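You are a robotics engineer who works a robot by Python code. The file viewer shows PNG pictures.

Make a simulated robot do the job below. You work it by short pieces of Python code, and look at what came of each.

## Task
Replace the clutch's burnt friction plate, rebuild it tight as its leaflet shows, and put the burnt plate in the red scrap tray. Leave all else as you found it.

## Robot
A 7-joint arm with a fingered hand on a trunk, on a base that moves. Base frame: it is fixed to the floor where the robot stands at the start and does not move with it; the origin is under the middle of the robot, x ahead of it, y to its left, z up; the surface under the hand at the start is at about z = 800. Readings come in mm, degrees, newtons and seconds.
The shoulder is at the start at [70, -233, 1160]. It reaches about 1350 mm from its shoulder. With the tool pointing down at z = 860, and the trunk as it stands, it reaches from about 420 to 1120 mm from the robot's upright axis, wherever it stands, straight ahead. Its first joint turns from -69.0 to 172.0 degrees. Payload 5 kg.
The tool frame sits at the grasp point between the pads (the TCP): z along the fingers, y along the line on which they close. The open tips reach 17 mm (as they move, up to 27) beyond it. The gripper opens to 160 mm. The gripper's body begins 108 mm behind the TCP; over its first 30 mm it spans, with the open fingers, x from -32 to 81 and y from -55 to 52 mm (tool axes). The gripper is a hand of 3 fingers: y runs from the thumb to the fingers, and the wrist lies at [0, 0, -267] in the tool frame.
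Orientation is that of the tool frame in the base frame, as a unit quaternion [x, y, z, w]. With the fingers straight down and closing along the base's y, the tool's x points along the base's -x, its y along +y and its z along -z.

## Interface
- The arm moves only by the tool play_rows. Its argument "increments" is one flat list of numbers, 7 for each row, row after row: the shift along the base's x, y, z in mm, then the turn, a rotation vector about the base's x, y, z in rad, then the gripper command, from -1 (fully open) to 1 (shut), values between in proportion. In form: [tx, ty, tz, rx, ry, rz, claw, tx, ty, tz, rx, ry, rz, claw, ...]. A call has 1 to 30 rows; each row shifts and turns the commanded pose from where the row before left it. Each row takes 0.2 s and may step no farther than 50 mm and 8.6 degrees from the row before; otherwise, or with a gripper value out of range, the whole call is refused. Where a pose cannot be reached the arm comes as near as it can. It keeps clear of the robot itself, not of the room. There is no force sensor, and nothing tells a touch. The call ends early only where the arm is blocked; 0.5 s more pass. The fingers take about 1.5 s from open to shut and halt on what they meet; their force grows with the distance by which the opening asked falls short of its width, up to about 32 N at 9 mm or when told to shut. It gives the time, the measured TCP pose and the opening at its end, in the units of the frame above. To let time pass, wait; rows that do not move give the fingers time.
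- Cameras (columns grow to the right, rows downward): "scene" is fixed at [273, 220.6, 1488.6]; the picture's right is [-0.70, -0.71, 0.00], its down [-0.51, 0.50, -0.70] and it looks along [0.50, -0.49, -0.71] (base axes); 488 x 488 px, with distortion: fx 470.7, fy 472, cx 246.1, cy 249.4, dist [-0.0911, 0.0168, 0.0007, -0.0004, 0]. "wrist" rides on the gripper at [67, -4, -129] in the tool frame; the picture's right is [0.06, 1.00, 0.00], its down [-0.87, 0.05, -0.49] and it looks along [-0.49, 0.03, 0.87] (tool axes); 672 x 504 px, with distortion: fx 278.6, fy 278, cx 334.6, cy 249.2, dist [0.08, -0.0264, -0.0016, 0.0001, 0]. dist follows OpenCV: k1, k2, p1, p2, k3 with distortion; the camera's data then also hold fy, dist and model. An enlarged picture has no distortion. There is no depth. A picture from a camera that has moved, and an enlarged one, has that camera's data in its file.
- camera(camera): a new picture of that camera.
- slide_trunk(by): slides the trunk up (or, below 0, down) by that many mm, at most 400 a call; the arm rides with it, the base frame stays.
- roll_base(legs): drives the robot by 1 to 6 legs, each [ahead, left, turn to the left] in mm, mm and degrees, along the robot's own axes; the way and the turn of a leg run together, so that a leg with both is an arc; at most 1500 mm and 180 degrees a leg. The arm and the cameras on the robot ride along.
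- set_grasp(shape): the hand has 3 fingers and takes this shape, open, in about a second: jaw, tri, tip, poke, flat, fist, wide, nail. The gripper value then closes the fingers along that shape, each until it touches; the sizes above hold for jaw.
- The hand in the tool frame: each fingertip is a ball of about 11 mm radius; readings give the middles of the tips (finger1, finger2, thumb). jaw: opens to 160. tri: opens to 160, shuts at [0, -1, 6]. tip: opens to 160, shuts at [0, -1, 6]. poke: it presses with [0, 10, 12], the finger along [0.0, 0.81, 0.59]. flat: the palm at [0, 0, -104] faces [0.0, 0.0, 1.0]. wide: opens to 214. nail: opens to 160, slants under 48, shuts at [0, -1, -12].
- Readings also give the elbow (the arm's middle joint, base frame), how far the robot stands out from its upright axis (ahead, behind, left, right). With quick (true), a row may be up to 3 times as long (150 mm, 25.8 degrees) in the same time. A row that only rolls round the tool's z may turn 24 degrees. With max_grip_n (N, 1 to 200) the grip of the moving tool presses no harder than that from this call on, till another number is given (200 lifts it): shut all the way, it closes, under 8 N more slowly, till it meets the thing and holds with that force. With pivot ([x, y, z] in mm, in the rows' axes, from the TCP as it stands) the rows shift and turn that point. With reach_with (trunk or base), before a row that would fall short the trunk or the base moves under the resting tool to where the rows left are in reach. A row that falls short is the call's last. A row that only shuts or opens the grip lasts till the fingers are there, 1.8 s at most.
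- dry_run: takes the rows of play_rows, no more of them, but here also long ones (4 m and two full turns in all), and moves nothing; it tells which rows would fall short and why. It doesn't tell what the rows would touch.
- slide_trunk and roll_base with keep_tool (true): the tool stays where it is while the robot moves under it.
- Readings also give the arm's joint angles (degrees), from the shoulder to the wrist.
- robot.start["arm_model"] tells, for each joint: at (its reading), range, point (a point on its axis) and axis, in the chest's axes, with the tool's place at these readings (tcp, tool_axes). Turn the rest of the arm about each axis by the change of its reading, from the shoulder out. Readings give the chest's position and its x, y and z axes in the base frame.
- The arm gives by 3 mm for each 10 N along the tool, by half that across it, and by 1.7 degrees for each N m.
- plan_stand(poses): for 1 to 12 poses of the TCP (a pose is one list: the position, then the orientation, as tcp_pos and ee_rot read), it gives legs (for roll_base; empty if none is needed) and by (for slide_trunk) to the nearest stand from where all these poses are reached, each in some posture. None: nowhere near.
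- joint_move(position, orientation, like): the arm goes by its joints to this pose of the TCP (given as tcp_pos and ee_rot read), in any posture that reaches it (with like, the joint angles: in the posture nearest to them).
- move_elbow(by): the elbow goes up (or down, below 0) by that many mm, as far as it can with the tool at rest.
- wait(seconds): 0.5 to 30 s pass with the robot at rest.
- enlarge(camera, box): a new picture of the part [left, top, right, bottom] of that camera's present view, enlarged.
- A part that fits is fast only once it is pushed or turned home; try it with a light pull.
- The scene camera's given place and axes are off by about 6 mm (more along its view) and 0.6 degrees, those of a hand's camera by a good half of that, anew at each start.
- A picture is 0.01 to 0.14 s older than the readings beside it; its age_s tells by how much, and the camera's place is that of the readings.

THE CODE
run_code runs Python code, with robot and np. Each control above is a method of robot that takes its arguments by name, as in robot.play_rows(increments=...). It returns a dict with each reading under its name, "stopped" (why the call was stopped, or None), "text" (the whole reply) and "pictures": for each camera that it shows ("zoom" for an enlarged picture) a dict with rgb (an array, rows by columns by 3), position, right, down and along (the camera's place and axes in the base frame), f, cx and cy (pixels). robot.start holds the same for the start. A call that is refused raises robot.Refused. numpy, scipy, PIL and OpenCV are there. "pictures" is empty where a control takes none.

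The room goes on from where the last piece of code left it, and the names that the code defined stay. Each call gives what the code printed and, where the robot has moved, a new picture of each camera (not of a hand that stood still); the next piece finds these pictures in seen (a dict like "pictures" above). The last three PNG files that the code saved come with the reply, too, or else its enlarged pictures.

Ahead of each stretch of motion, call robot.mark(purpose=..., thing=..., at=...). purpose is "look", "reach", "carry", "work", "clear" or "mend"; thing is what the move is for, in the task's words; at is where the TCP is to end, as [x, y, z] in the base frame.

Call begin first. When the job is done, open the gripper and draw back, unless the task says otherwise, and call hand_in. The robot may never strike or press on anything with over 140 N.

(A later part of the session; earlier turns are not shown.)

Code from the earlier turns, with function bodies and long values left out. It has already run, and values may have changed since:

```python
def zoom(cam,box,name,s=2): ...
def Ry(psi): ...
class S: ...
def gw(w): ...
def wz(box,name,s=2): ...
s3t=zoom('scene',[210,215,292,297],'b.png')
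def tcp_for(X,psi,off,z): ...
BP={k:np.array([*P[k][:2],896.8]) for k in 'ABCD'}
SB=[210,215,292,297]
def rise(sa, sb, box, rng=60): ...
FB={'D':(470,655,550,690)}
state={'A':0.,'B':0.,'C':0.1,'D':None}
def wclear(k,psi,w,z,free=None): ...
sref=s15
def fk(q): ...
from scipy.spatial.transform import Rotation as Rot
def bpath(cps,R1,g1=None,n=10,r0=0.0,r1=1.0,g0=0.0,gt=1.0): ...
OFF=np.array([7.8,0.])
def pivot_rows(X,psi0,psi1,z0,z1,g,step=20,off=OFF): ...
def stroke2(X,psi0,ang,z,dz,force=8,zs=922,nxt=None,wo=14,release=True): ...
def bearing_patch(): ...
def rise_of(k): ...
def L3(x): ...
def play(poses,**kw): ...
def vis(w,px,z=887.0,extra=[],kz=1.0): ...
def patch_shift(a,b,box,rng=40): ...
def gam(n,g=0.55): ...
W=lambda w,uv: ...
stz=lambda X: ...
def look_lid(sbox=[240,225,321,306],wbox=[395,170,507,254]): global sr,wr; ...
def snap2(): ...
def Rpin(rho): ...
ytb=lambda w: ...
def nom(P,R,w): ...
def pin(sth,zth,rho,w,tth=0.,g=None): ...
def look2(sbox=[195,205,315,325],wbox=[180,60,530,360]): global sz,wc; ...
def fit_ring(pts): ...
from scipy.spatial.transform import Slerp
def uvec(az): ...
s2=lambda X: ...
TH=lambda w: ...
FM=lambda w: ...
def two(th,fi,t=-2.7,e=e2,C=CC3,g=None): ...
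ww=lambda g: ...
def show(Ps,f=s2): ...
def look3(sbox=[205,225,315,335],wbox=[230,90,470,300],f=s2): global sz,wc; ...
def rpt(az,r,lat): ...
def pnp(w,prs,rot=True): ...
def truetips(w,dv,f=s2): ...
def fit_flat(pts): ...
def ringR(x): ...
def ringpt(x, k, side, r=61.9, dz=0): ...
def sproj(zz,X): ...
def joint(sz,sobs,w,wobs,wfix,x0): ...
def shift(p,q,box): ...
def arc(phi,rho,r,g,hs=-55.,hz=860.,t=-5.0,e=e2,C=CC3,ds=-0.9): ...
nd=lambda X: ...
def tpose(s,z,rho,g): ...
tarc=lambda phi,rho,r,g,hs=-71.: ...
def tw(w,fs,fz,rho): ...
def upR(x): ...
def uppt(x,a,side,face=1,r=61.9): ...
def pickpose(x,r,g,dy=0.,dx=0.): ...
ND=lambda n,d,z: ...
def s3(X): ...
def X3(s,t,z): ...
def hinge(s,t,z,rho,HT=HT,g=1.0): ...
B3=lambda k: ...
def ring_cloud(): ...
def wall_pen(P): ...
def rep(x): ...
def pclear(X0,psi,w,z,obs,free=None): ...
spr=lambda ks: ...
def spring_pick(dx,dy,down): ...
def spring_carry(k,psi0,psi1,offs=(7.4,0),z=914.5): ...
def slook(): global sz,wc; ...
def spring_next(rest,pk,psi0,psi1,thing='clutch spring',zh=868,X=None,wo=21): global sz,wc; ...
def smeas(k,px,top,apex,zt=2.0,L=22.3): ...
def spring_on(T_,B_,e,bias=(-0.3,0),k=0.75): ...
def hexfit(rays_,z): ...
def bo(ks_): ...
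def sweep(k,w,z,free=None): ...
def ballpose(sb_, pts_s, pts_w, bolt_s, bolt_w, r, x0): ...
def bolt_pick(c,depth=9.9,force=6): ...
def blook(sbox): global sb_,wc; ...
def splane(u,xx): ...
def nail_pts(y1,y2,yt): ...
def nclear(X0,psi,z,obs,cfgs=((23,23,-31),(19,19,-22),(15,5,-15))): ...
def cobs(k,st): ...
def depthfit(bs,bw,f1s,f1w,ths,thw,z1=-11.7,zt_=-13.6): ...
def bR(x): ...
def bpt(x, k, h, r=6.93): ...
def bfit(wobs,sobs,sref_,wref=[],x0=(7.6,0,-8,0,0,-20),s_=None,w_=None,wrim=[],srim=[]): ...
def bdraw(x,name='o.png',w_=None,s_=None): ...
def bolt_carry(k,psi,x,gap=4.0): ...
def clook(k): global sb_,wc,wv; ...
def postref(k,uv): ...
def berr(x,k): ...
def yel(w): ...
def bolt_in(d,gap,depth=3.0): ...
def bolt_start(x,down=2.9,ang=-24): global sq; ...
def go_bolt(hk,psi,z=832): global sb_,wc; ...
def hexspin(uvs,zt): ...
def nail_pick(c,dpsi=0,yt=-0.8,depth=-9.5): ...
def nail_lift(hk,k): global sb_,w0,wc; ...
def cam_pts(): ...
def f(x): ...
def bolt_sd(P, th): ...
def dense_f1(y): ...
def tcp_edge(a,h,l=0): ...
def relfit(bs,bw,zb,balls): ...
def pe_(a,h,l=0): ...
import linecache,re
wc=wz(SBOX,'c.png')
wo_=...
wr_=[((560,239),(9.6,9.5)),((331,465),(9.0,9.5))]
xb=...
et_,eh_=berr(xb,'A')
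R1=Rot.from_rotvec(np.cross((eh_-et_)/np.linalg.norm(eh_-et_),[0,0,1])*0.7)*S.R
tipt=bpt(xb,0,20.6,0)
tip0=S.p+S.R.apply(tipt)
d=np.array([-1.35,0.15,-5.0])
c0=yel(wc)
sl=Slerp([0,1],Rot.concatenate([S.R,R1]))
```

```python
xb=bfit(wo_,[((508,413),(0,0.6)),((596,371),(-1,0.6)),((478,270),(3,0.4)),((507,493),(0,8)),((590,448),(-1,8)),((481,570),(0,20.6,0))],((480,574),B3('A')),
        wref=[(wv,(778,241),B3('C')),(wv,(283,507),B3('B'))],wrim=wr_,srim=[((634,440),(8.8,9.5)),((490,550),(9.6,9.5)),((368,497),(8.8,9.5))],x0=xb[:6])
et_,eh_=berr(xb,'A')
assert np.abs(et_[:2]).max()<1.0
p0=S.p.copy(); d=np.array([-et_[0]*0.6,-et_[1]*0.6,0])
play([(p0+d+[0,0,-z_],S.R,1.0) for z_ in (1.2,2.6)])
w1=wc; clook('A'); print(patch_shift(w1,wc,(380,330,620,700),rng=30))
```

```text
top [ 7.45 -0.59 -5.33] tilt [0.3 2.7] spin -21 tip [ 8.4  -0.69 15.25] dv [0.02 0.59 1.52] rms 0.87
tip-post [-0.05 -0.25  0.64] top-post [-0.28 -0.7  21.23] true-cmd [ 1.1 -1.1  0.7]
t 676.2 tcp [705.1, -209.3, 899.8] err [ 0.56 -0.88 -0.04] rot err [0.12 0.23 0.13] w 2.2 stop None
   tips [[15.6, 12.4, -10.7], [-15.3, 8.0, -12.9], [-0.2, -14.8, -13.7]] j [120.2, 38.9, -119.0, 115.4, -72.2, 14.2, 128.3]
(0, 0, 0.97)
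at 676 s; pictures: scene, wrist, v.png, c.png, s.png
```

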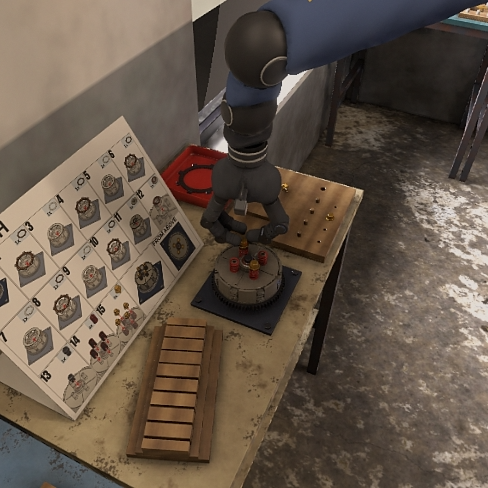

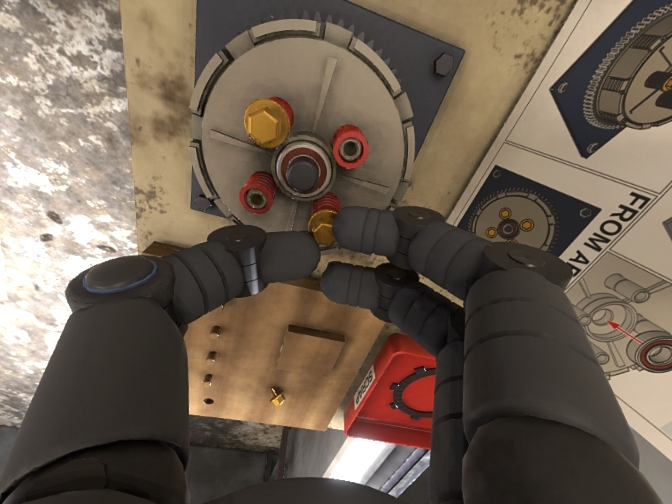

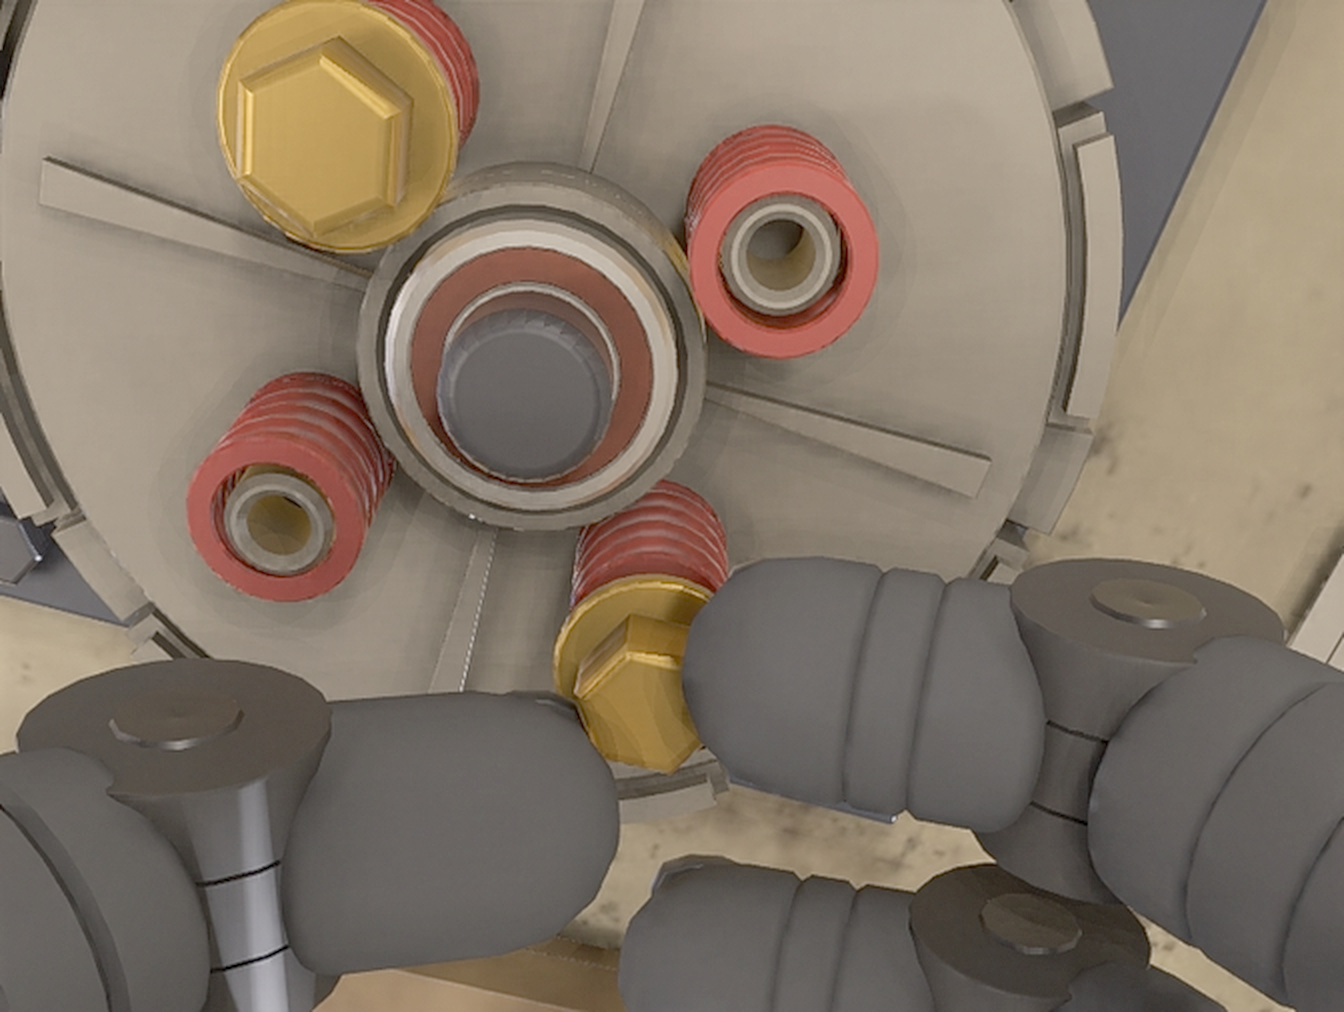

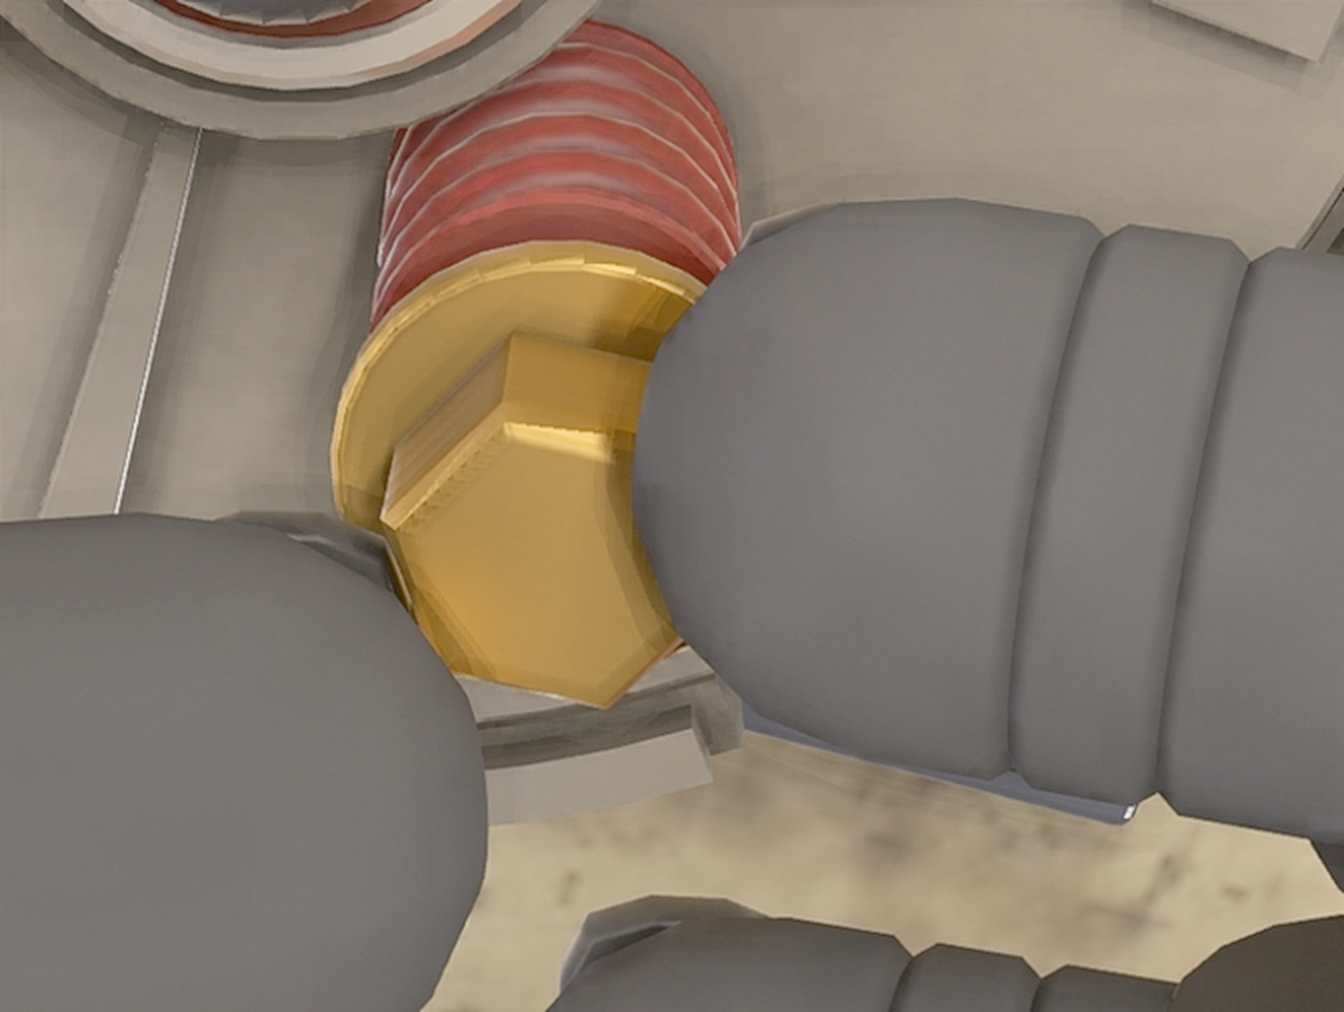

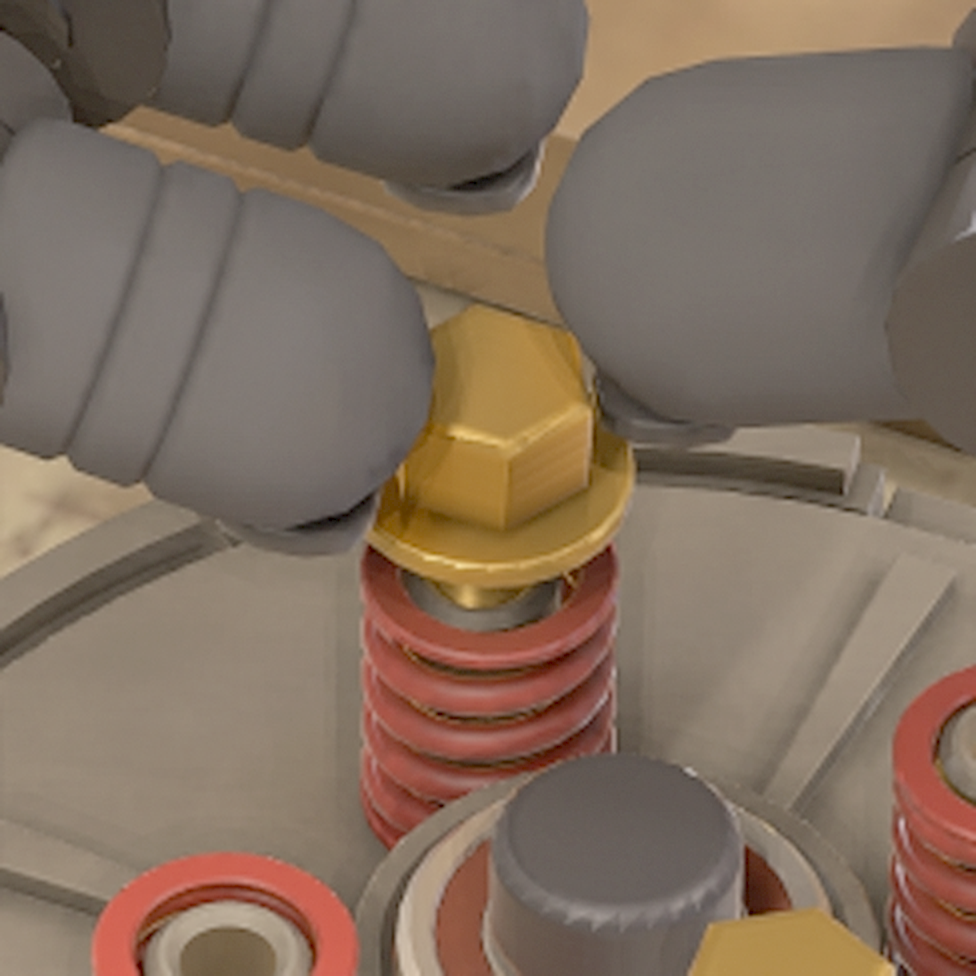

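```python
bolt_start(xb)
wv=wz([235,100,425,290],'v.png'); gam('v.png')
zs_=zoom('scene',SB,'s.png'); gam('s.png'); print(SB)
```

```text
t 677.4 tcp [702.2, -210.9, 896.8] err [ 0.53 -1.02 -0.14] rot err [ 0.11 -0.03  0.07] w 2.4 stop None
   tips [[14.8, 11.8, -12.2], [-15.3, 8.0, -12.9], [-0.2, -14.8, -13.7]] j [119.3, 38.8, -117.8, 115.4, -73.9, 14.0, 152.3]
t 679.3 tcp [700.4, -209.7, 914.5] err [-1.27  0.18 -0.44] rot err [ 0.2  -0.1   0.24] w 13.2 stop None
   tips [[14.8, 17.7, -10.8], [-15.5, 18.1, -11.0], [0.0, -20.2, -13.1]] j [121.8, 38.2, -119.4, 115.4, -73.0, 15.9, 152.4]
[210, 215, 292, 297]
at 679 s; pictures: scene, wrist, q.png, v.png, s.png
```

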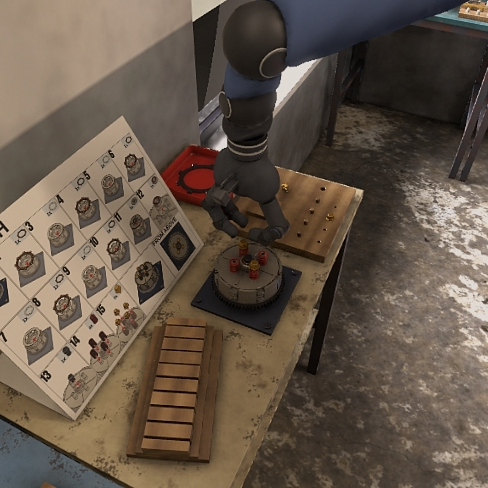

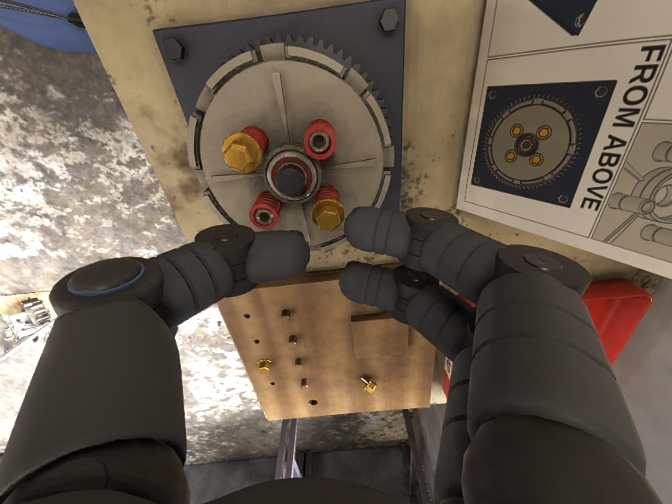

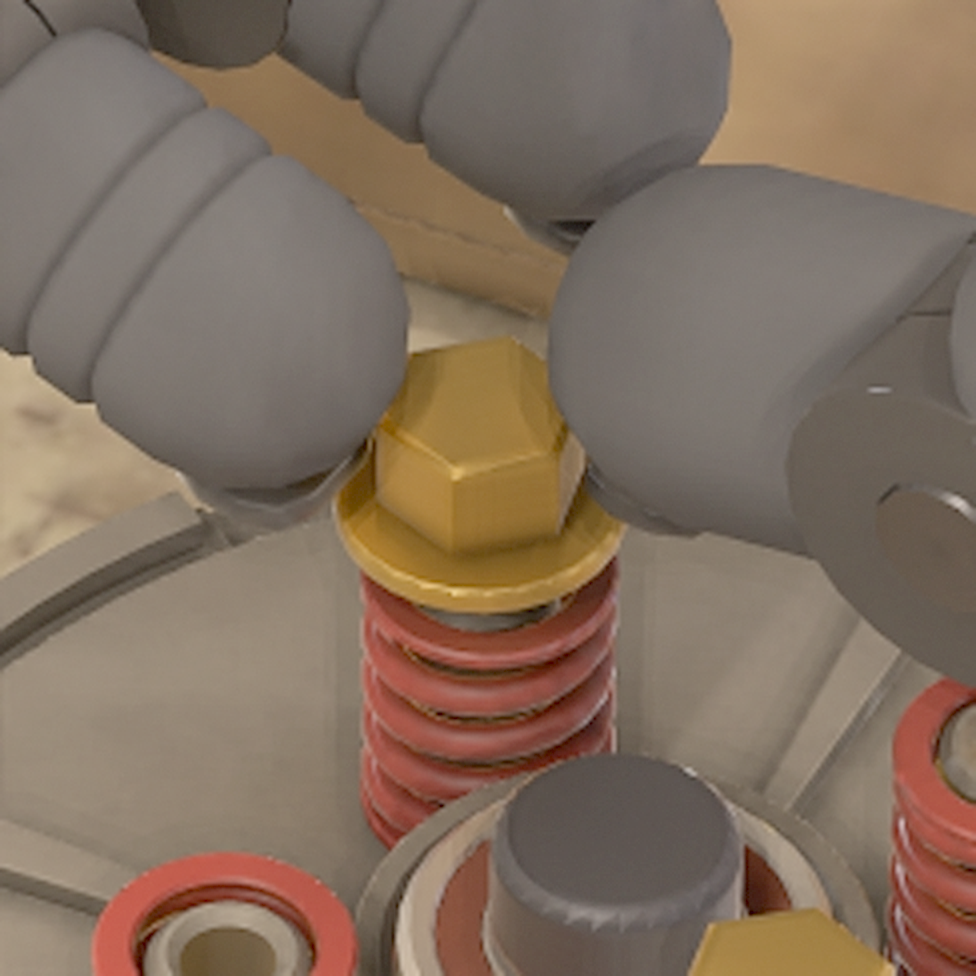

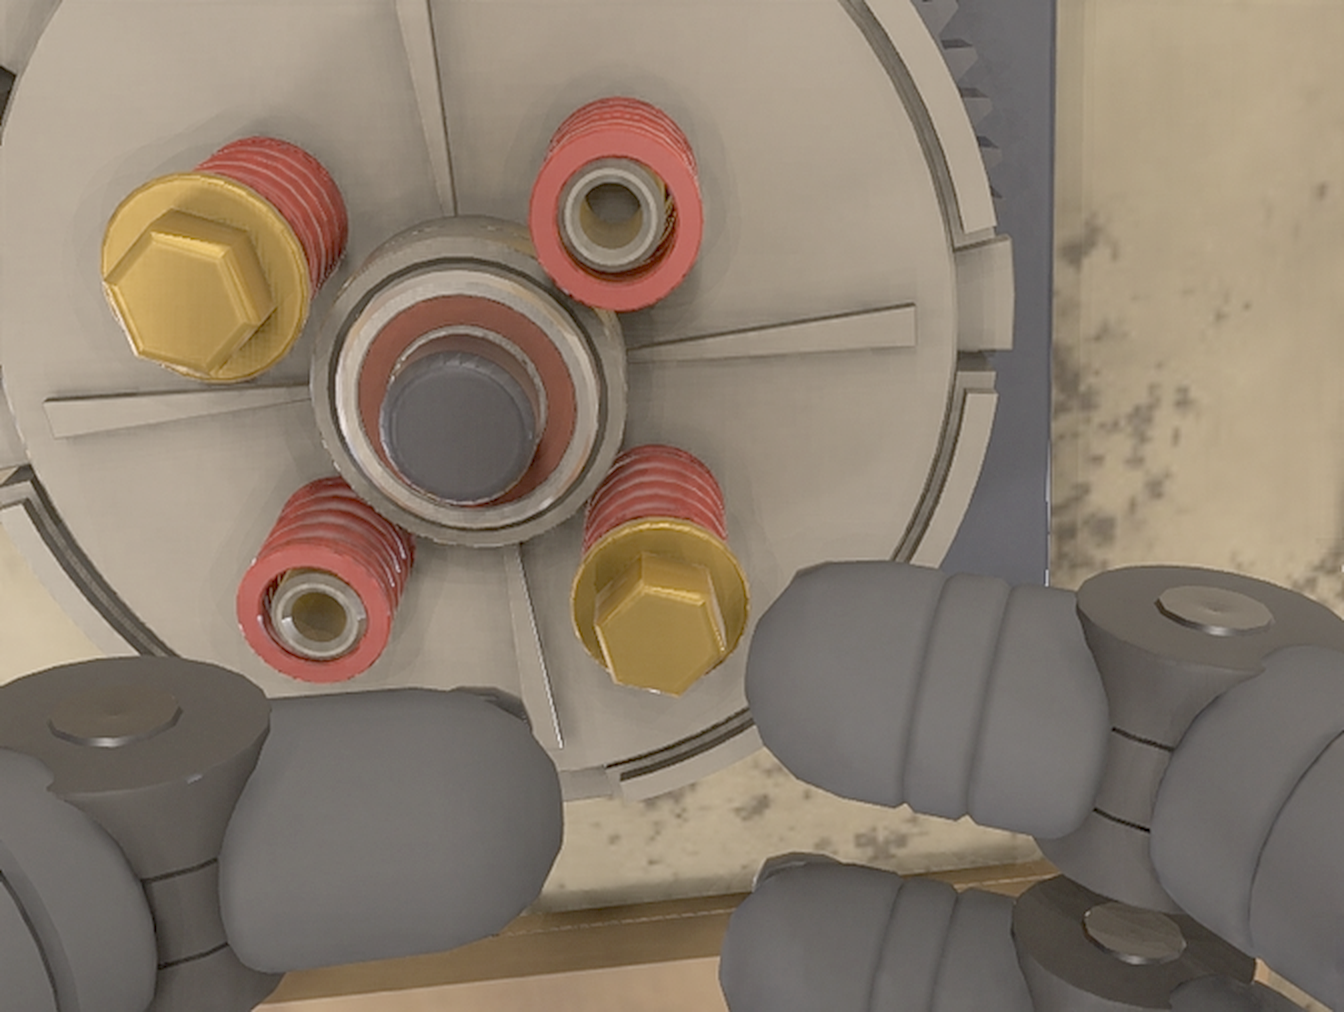

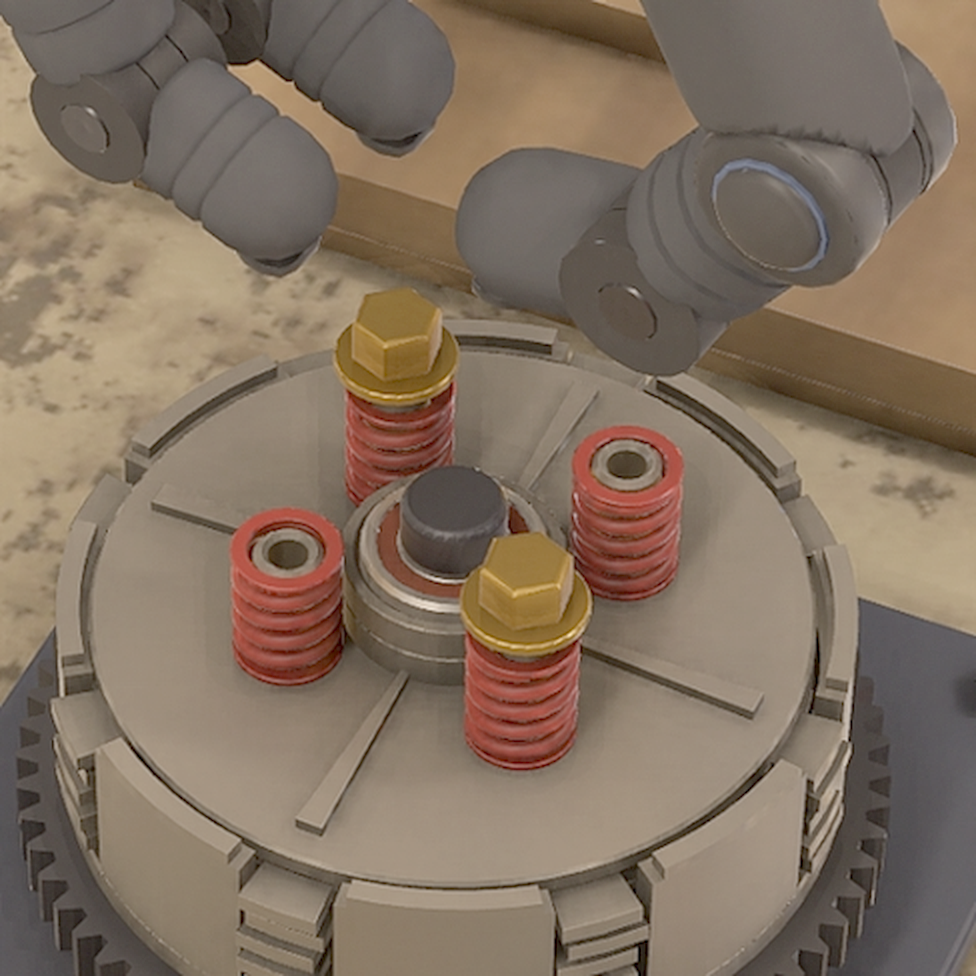

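```python
hA=hexfit([W(wv,q) for q in ((641,587),(712,602),(726,657),(680,697),(613,680),(595,623))],901.6)
hD=hexfit([W(wv,q) for q in ((146,231),(215,243),(254,316),(217,372),(139,358),(106,288))],901.6)
print(hA,hD,BP['A'],BP['D'])
print('rise A',rise_of('A'),'D',rise(s3t,zs_,FB['D']))
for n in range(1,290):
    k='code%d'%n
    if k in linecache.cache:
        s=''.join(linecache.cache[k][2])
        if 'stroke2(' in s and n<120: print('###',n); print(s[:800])
```

```text
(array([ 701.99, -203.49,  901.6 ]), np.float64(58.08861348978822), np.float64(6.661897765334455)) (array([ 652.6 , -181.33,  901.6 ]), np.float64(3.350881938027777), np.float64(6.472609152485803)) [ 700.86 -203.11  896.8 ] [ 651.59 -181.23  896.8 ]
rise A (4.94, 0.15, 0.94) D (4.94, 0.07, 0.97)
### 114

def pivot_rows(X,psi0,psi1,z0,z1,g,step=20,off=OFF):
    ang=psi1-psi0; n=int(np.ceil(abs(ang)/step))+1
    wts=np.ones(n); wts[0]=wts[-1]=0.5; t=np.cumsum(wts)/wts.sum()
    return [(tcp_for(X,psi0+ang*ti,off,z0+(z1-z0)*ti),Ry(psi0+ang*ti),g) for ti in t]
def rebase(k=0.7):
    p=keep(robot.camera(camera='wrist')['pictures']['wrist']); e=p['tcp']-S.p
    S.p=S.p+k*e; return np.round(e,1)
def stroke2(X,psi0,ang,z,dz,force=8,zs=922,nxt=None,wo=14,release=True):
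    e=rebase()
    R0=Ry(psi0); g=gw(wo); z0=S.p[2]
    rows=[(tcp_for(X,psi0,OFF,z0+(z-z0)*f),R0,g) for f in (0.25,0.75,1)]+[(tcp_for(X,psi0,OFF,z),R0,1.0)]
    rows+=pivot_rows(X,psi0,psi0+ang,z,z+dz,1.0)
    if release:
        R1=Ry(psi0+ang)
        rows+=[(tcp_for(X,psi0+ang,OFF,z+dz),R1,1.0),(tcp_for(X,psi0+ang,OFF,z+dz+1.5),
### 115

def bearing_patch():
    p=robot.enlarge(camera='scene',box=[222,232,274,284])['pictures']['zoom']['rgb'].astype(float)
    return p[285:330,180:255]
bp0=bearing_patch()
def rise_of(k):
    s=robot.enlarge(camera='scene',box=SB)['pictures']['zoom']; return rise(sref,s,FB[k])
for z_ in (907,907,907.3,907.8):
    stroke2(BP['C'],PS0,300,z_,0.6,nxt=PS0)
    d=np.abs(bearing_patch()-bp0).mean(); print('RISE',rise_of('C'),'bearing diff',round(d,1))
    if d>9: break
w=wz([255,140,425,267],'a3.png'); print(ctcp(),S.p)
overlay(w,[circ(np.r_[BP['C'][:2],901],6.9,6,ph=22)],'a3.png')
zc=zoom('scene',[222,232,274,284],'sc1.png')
at 679 s; pictures: 1067_zoom.png
```

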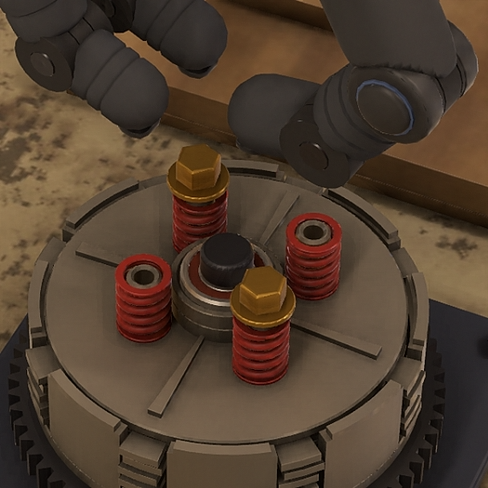

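```python
for k,st in (('A',dict(A=5,B=None,C=None,D=5.0)),('D',dict(A=0,B=None,C=None,D=5.0))):
    state.update(st)
    for z_ in (908.5,906.5):
        print(k,z_,{a:wclear(k,a,6,z_) for a in range(-70,240,15) if wclear(k,a,6,z_)})
print(S.last['joint angles'],S.p)
```

```text
A 908.5 {80: {'f2n': -1.1}, 170: {'f2n': -1.2}}
A 906.5 {20: {'f1n': 0.5}, 35: {'f1n': 0.3}, 65: {'f2n': 0.2}, 80: {'f2': 0.3, 'f2n': -2.3}, 110: {'f2n': -0.2}, 125: {'f2n': -0.2}, 140: {'f2n': -0.1}, 155: {'f2n': 0.1}, 170: {'f2': 0.3, 'f2n': -2.3}, 215: {'thn': 0.6}, 230: {'thn': 0.6}}
D 908.5 {-10: {'f2n': -1.2}}
D 906.5 {-70: {'f2n': -0.2}, -55: {'f2n': -0.2}, -40: {'f2n': -0.1}, -25: {'f2n': 0.1}, -10: {'f2': 0.3, 'f2n': -2.3}, 35: {'thn': 0.6}, 50: {'thn': 0.6}, 65: {'thn': 0.7}, 200: {'f1n': 0.5}, 215: {'f1n': 0.2}}
[121.8, 38.2, -119.4, 115.4, -73.0, 15.9, 152.4] [ 701.67 -209.88  914.94]
at 679 s; pictures: none, as the robot has not moved
```

```python
robot.mark(purpose='reach',thing='clutch bolt',at=L3(tcp_for(BP['A'],208.7,OFF,908.5)))
p1=tcp_for(BP['A'],-66,OFF,937)
play(bpath([S.p+[0,0,12],p1],Ry(-66),n=3),quick=True)
r=robot.set_grasp(shape='tip'); S.last=r; S.g=-1.0; print(r['stopped'],r['fingertips'])
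rows=pivot_rows(BP['A'],-66,208.7,937,923,0,step=23.5)
n=len(rows); rows=[(p,R,-1+(gw(14)+1)*min(1,(i+1)/8)) for i,(p,R,g) in enumerate(rows)]
play(rows,quick=True)
wv=wz([255,140,425,267],'v.png'); gam('v.png'); zs_=zoom('scene',SB,'s.png'); gam('s.png')
```

```text
t 680.3 tcp [703.4, -211.8, 937.4] err [-0.64 -1.56  0.4 ] rot err [ 0.06  0.1  -0.17] w 13.2 stop None
   tips [[14.8, 17.7, -10.8], [-15.5, 18.1, -11.0], [0.0, -20.2, -13.1]] j [123.2, 38.8, -118.9, 113.6, -73.6, 20.3, 137.5]
None [[14.9, 87.3, 7.9], [-15.3, 88.2, 6.7], [-0.4, -87.7, 5.0]]
t 684.6 tcp [694.0, -207.9, 923.5] err [-0.02 -1.04  0.5 ] rot err [-0.   -0.    0.12] w 15.6 stop None
   tips [[15.3, 14.5, 4.6], [-15.2, 14.8, 6.1], [0.1, -20.0, 4.0]] j [134.5, 31.4, -137.7, 116.3, -55.5, 24.0, -132.2]
at 685 s; pictures: scene, wrist, v.png, s.png
```

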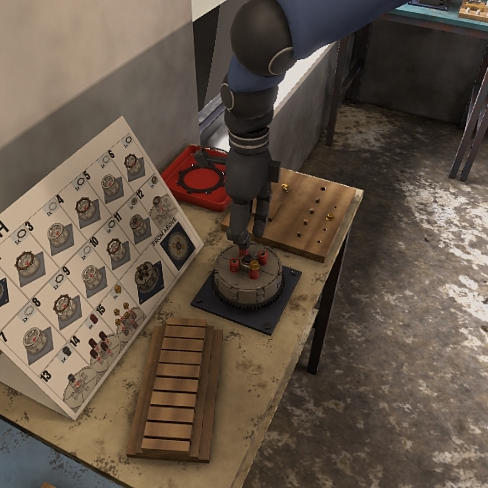

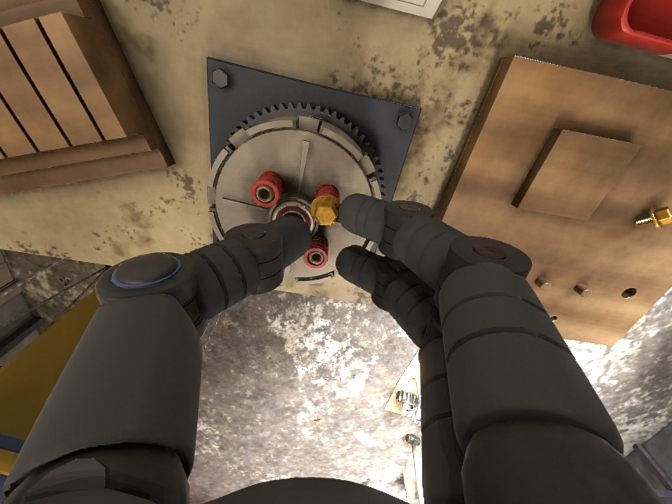

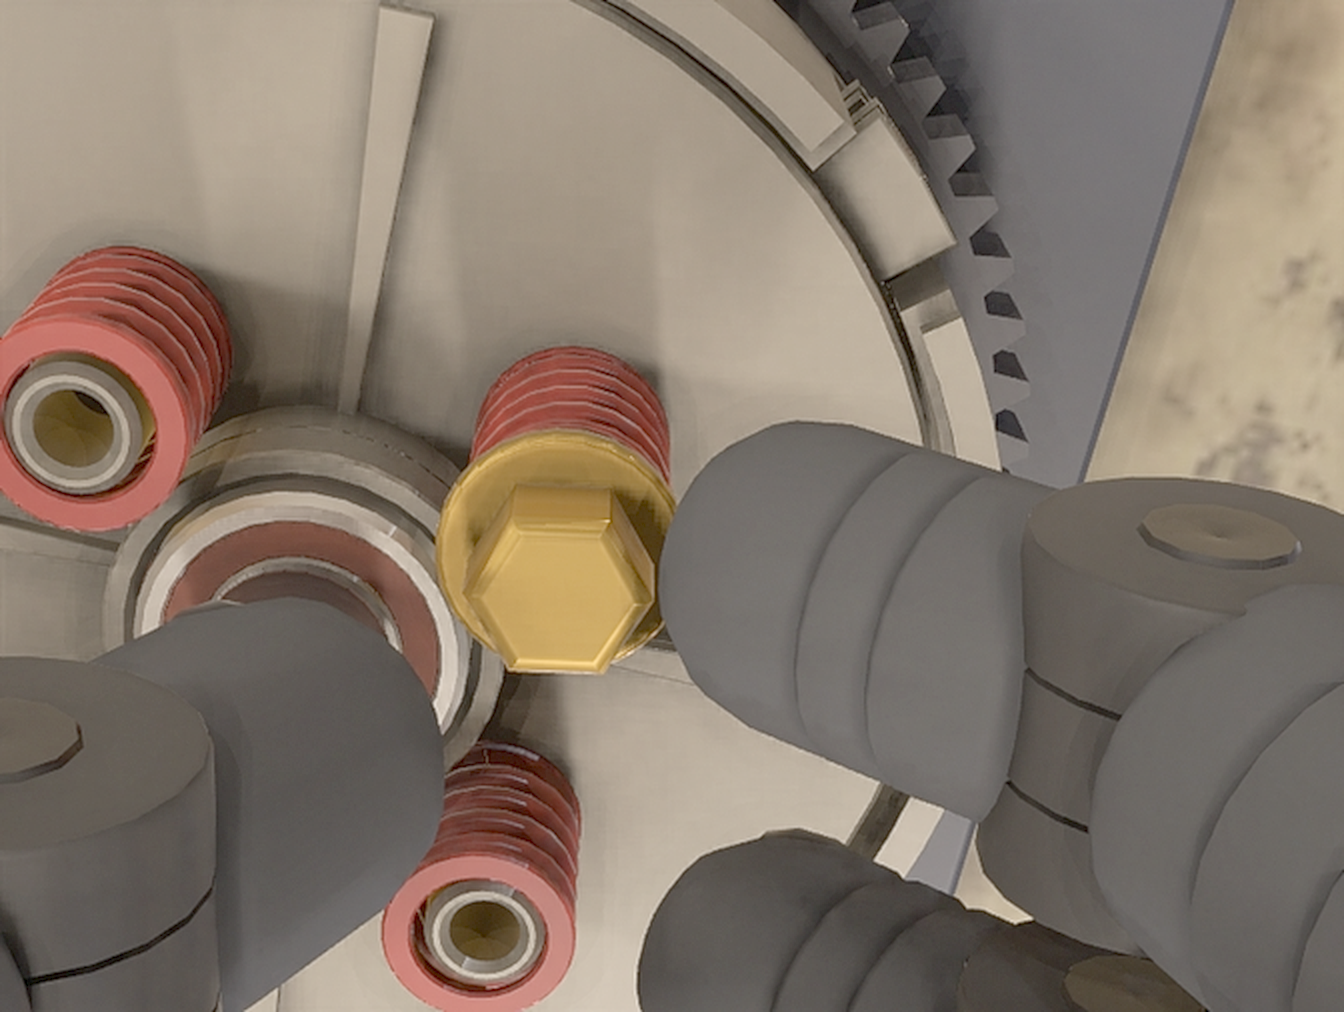

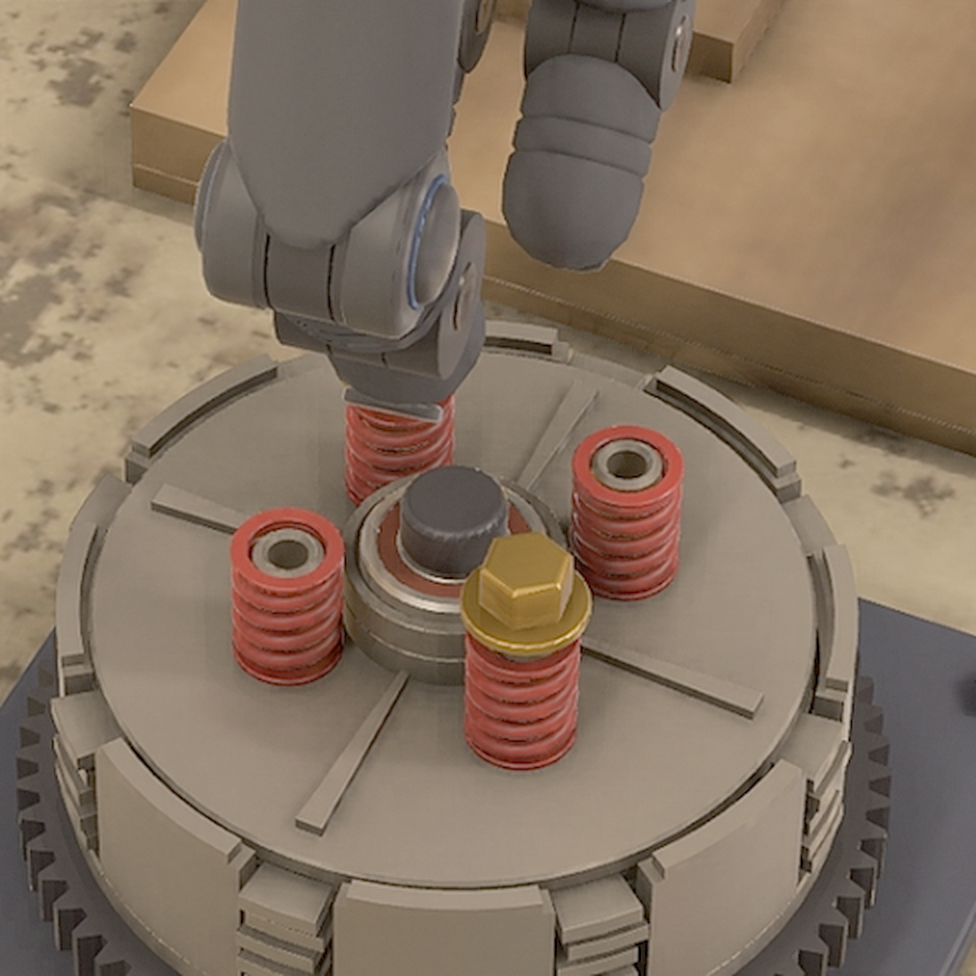

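```python
t=vis(wv,{'C':(73,427),'B':(484,934)},extra=[((560,600),np.r_[BP['A'][:2],901.6])])
robot.mark(purpose='work',thing='clutch bolt',at=L3(tcp_for(BP['A'],-68,OFF,907.5)))
stroke2(BP['A'],208.7,-276.7,908.5,-1.0,force=8)
print('rise A',rise_of('A'))
wv=wz([255,140,425,267],'v.png'); gam('v.png'); zs_=zoom('scene',SB,'s.png'); gam('s.png')
```

```text
dv [-0.22 -1.58 -1.44] res [np.float64(0.3), np.float64(0.04), np.float64(0.34)] true tcp [ 695.5 -207.6  922.6] vs cmd [ 1.4 -0.8 -0.4]
rebase [1.7 0.8 1.1] rows 23
t 690.3 tcp [703.5, -211.4, 920.1] err [-0.29 -1.06 -1.9 ] rot err [0.22 0.13 0.02] w 13.5 stop None
   tips [[15.4, 16.7, 6.5], [-15.2, 14.8, 6.1], [0.2, -18.8, 4.0]] j [123.5, 38.3, -121.3, 114.0, -71.1, 19.7, 139.8]
rise A (4.18, 0.07, 0.95)
at 690 s; pictures: scene, wrist, v.png, s.png
```

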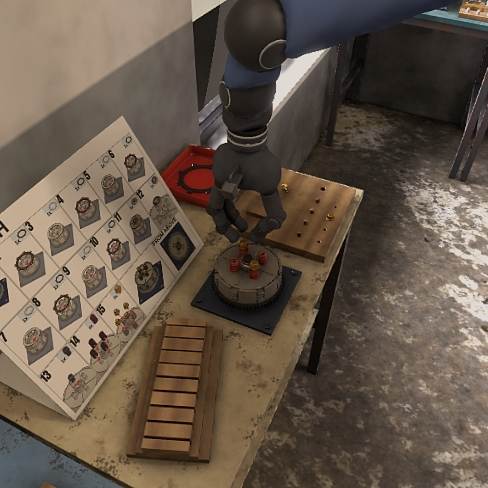

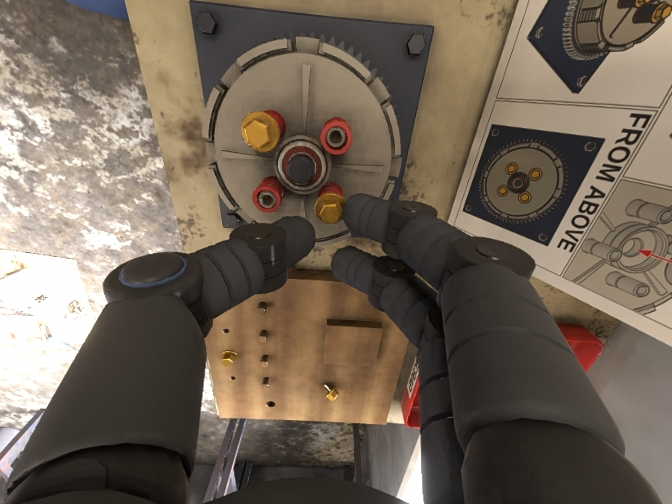

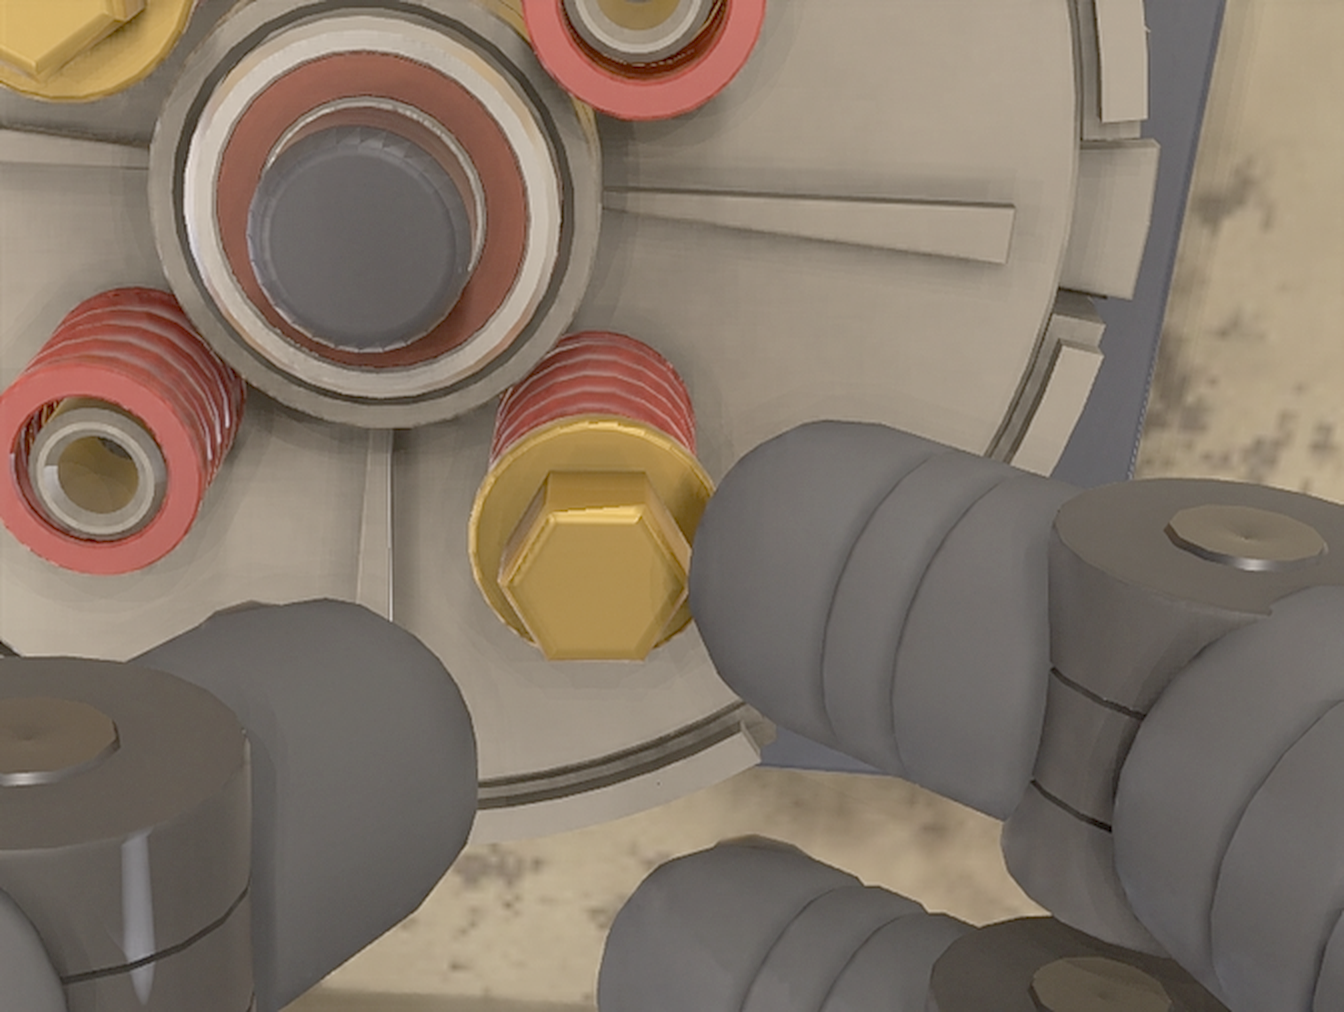

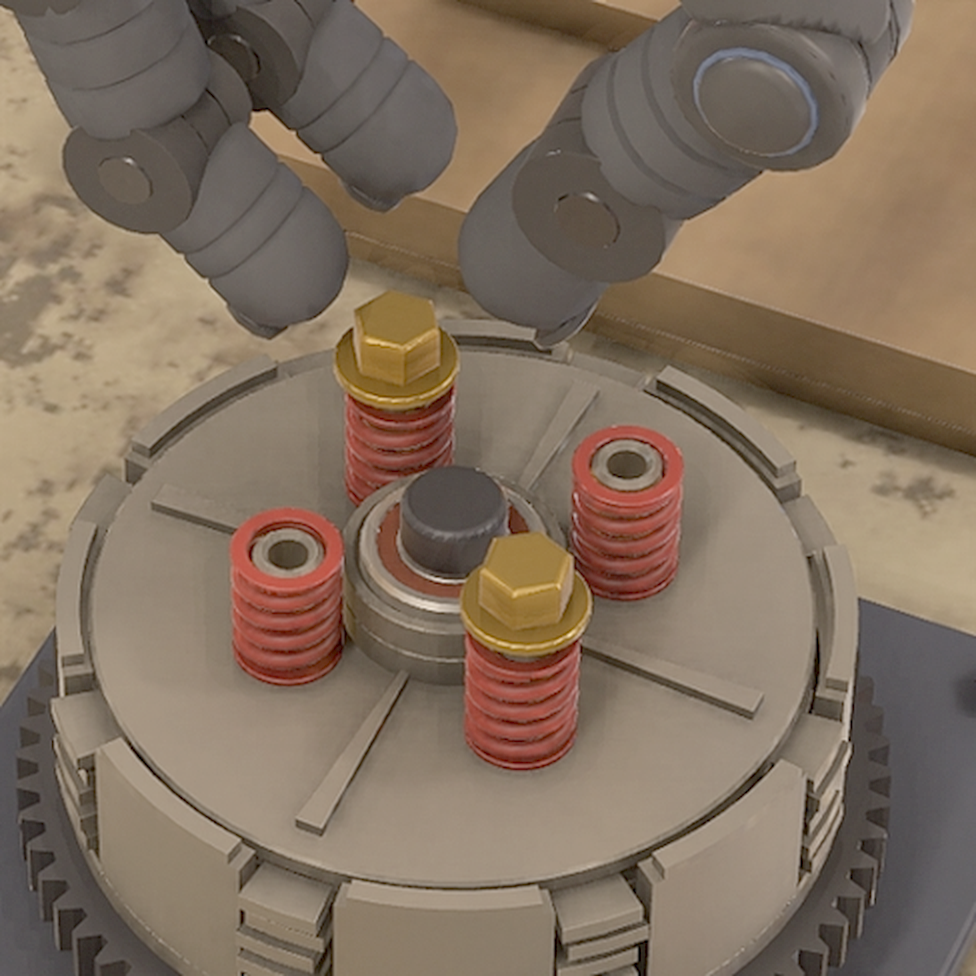

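```python
def rise_k(k):
    s=robot.enlarge(camera='scene',box=SB)['pictures']['zoom']
    return rise(s3t,s,FB['D']) if k=='D' else rise(sref,s,FB[k])
def run_down(k,n,r0,psi1=232,force=8):
    r_=r0
    for i in range(n):
        play(pivot_rows(BP[k],-68,psi1,922,922,gw(14),step=23.5),quick=True)
        z=max(896.8+r_+7,907.0); dz=max(-0.8,906.5-z)
        stroke2(BP[k],psi1,-68-psi1,z,dz,force=force)
        rr_=rise_k(k); d=np.abs(bearing_patch()-bp1).mean(); print('RISE',k,rr_,'bearing',round(d,1),S.last['stopped'])
        if abs((r_-rr_[0])-(psi1+68)/360)>0.25 or d>9: return rr_[0]
        r_=rr_[0]
    return r_
bp1=bearing_patch()
robot.mark(purpose='work',thing='clutch bolt',at=L3(tcp_for(BP['A'],-68,OFF,906.5)))
rA=run_down('A',4,4.18)
wv=wz([255,140,425,267],'v.png'); gam('v.png'); zs_=zoom('scene',SB,'s.png'); gam('s.png')
```

```text
t 693.9 tcp [694.5, -212.4, 920.3] err [-1.56 -3.14 -1.7 ] rot err [0.11 0.31 0.31] w 14.9 stop None
   tips [[14.6, 17.8, 7.6], [-15.2, 18.1, 5.6], [-0.6, -19.3, 3.9]] j [136.8, 29.1, -142.6, 116.4, -50.5, 25.3, -155.0]
rebase [ 0.2 -2.2 -2.4] rows 24
t 699.6 tcp [703.6, -210.5, 920.8] err [-0.19 -0.16 -1.2 ] rot err [-0.06 -0.1   0.02] w 12.3 stop None
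   tips [[15.4, 16.8, 6.0], [-15.2, 15.9, 6.4], [-0.3, -17.7, 4.9]] j [123.3, 38.2, -120.9, 113.9, -71.5, 19.6, 140.1]
RISE A (3.43, 0.0, 0.94) bearing 1.1 None
t 703.0 tcp [695.4, -209.8, 921.4] err [-0.66 -0.54 -0.6 ] rot err [0.05 0.15 0.57] w 13.4 stop None
   tips [[15.4, 16.8, 6.0], [-15.2, 17.0, 5.6], [0.1, -19.7, 5.5]] j [136.8, 29.0, -142.2, 116.4, -50.8, 25.2, -155.0]
rebase [-1.1 -0.9  0.6] rows 24
t 708.5 tcp [704.3, -210.3, 922.5] err [0.51 0.04 0.5 ] rot err [-0.06  0.32  0.33] w 13.2 stop None
   tips [[14.6, 17.9, 7.6], [-14.8, 16.1, 5.6], [0.1, -19.7, 5.5]] j [122.9, 38.3, -120.2, 113.5, -72.2, 19.9, 139.4]
RISE A (2.58, 0.07, 0.92) bearing 1.1 None
t 712.2 tcp [695.1, -208.9, 922.0] err [-0.96  0.36  0.  ] rot err [0.36 0.05 0.21] w 14.0 stop None
   tips [[14.6, 17.9, 7.6], [-15.4, 18.5, 6.2], [0.1, -19.7, 5.5]] j [136.6, 29.4, -141.8, 116.3, -51.2, 25.1, -154.9]
rebase [0.8 0.8 0.6] rows 24
t 717.5 tcp [703.3, -209.6, 921.4] err [-0.49  0.74 -0.6 ] rot err [-0.22 -0.13  0.02] w 13.3 stop None
   tips [[15.1, 17.6, 6.7], [-15.2, 15.9, 6.0], [0.6, -18.2, 3.6]] j [122.3, 38.6, -119.3, 113.9, -72.9, 19.0, 139.9]
RISE A (1.72, 0.0, 0.91) bearing 14.2 None
at 718 s; pictures: scene, wrist, v.png, s.png
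```

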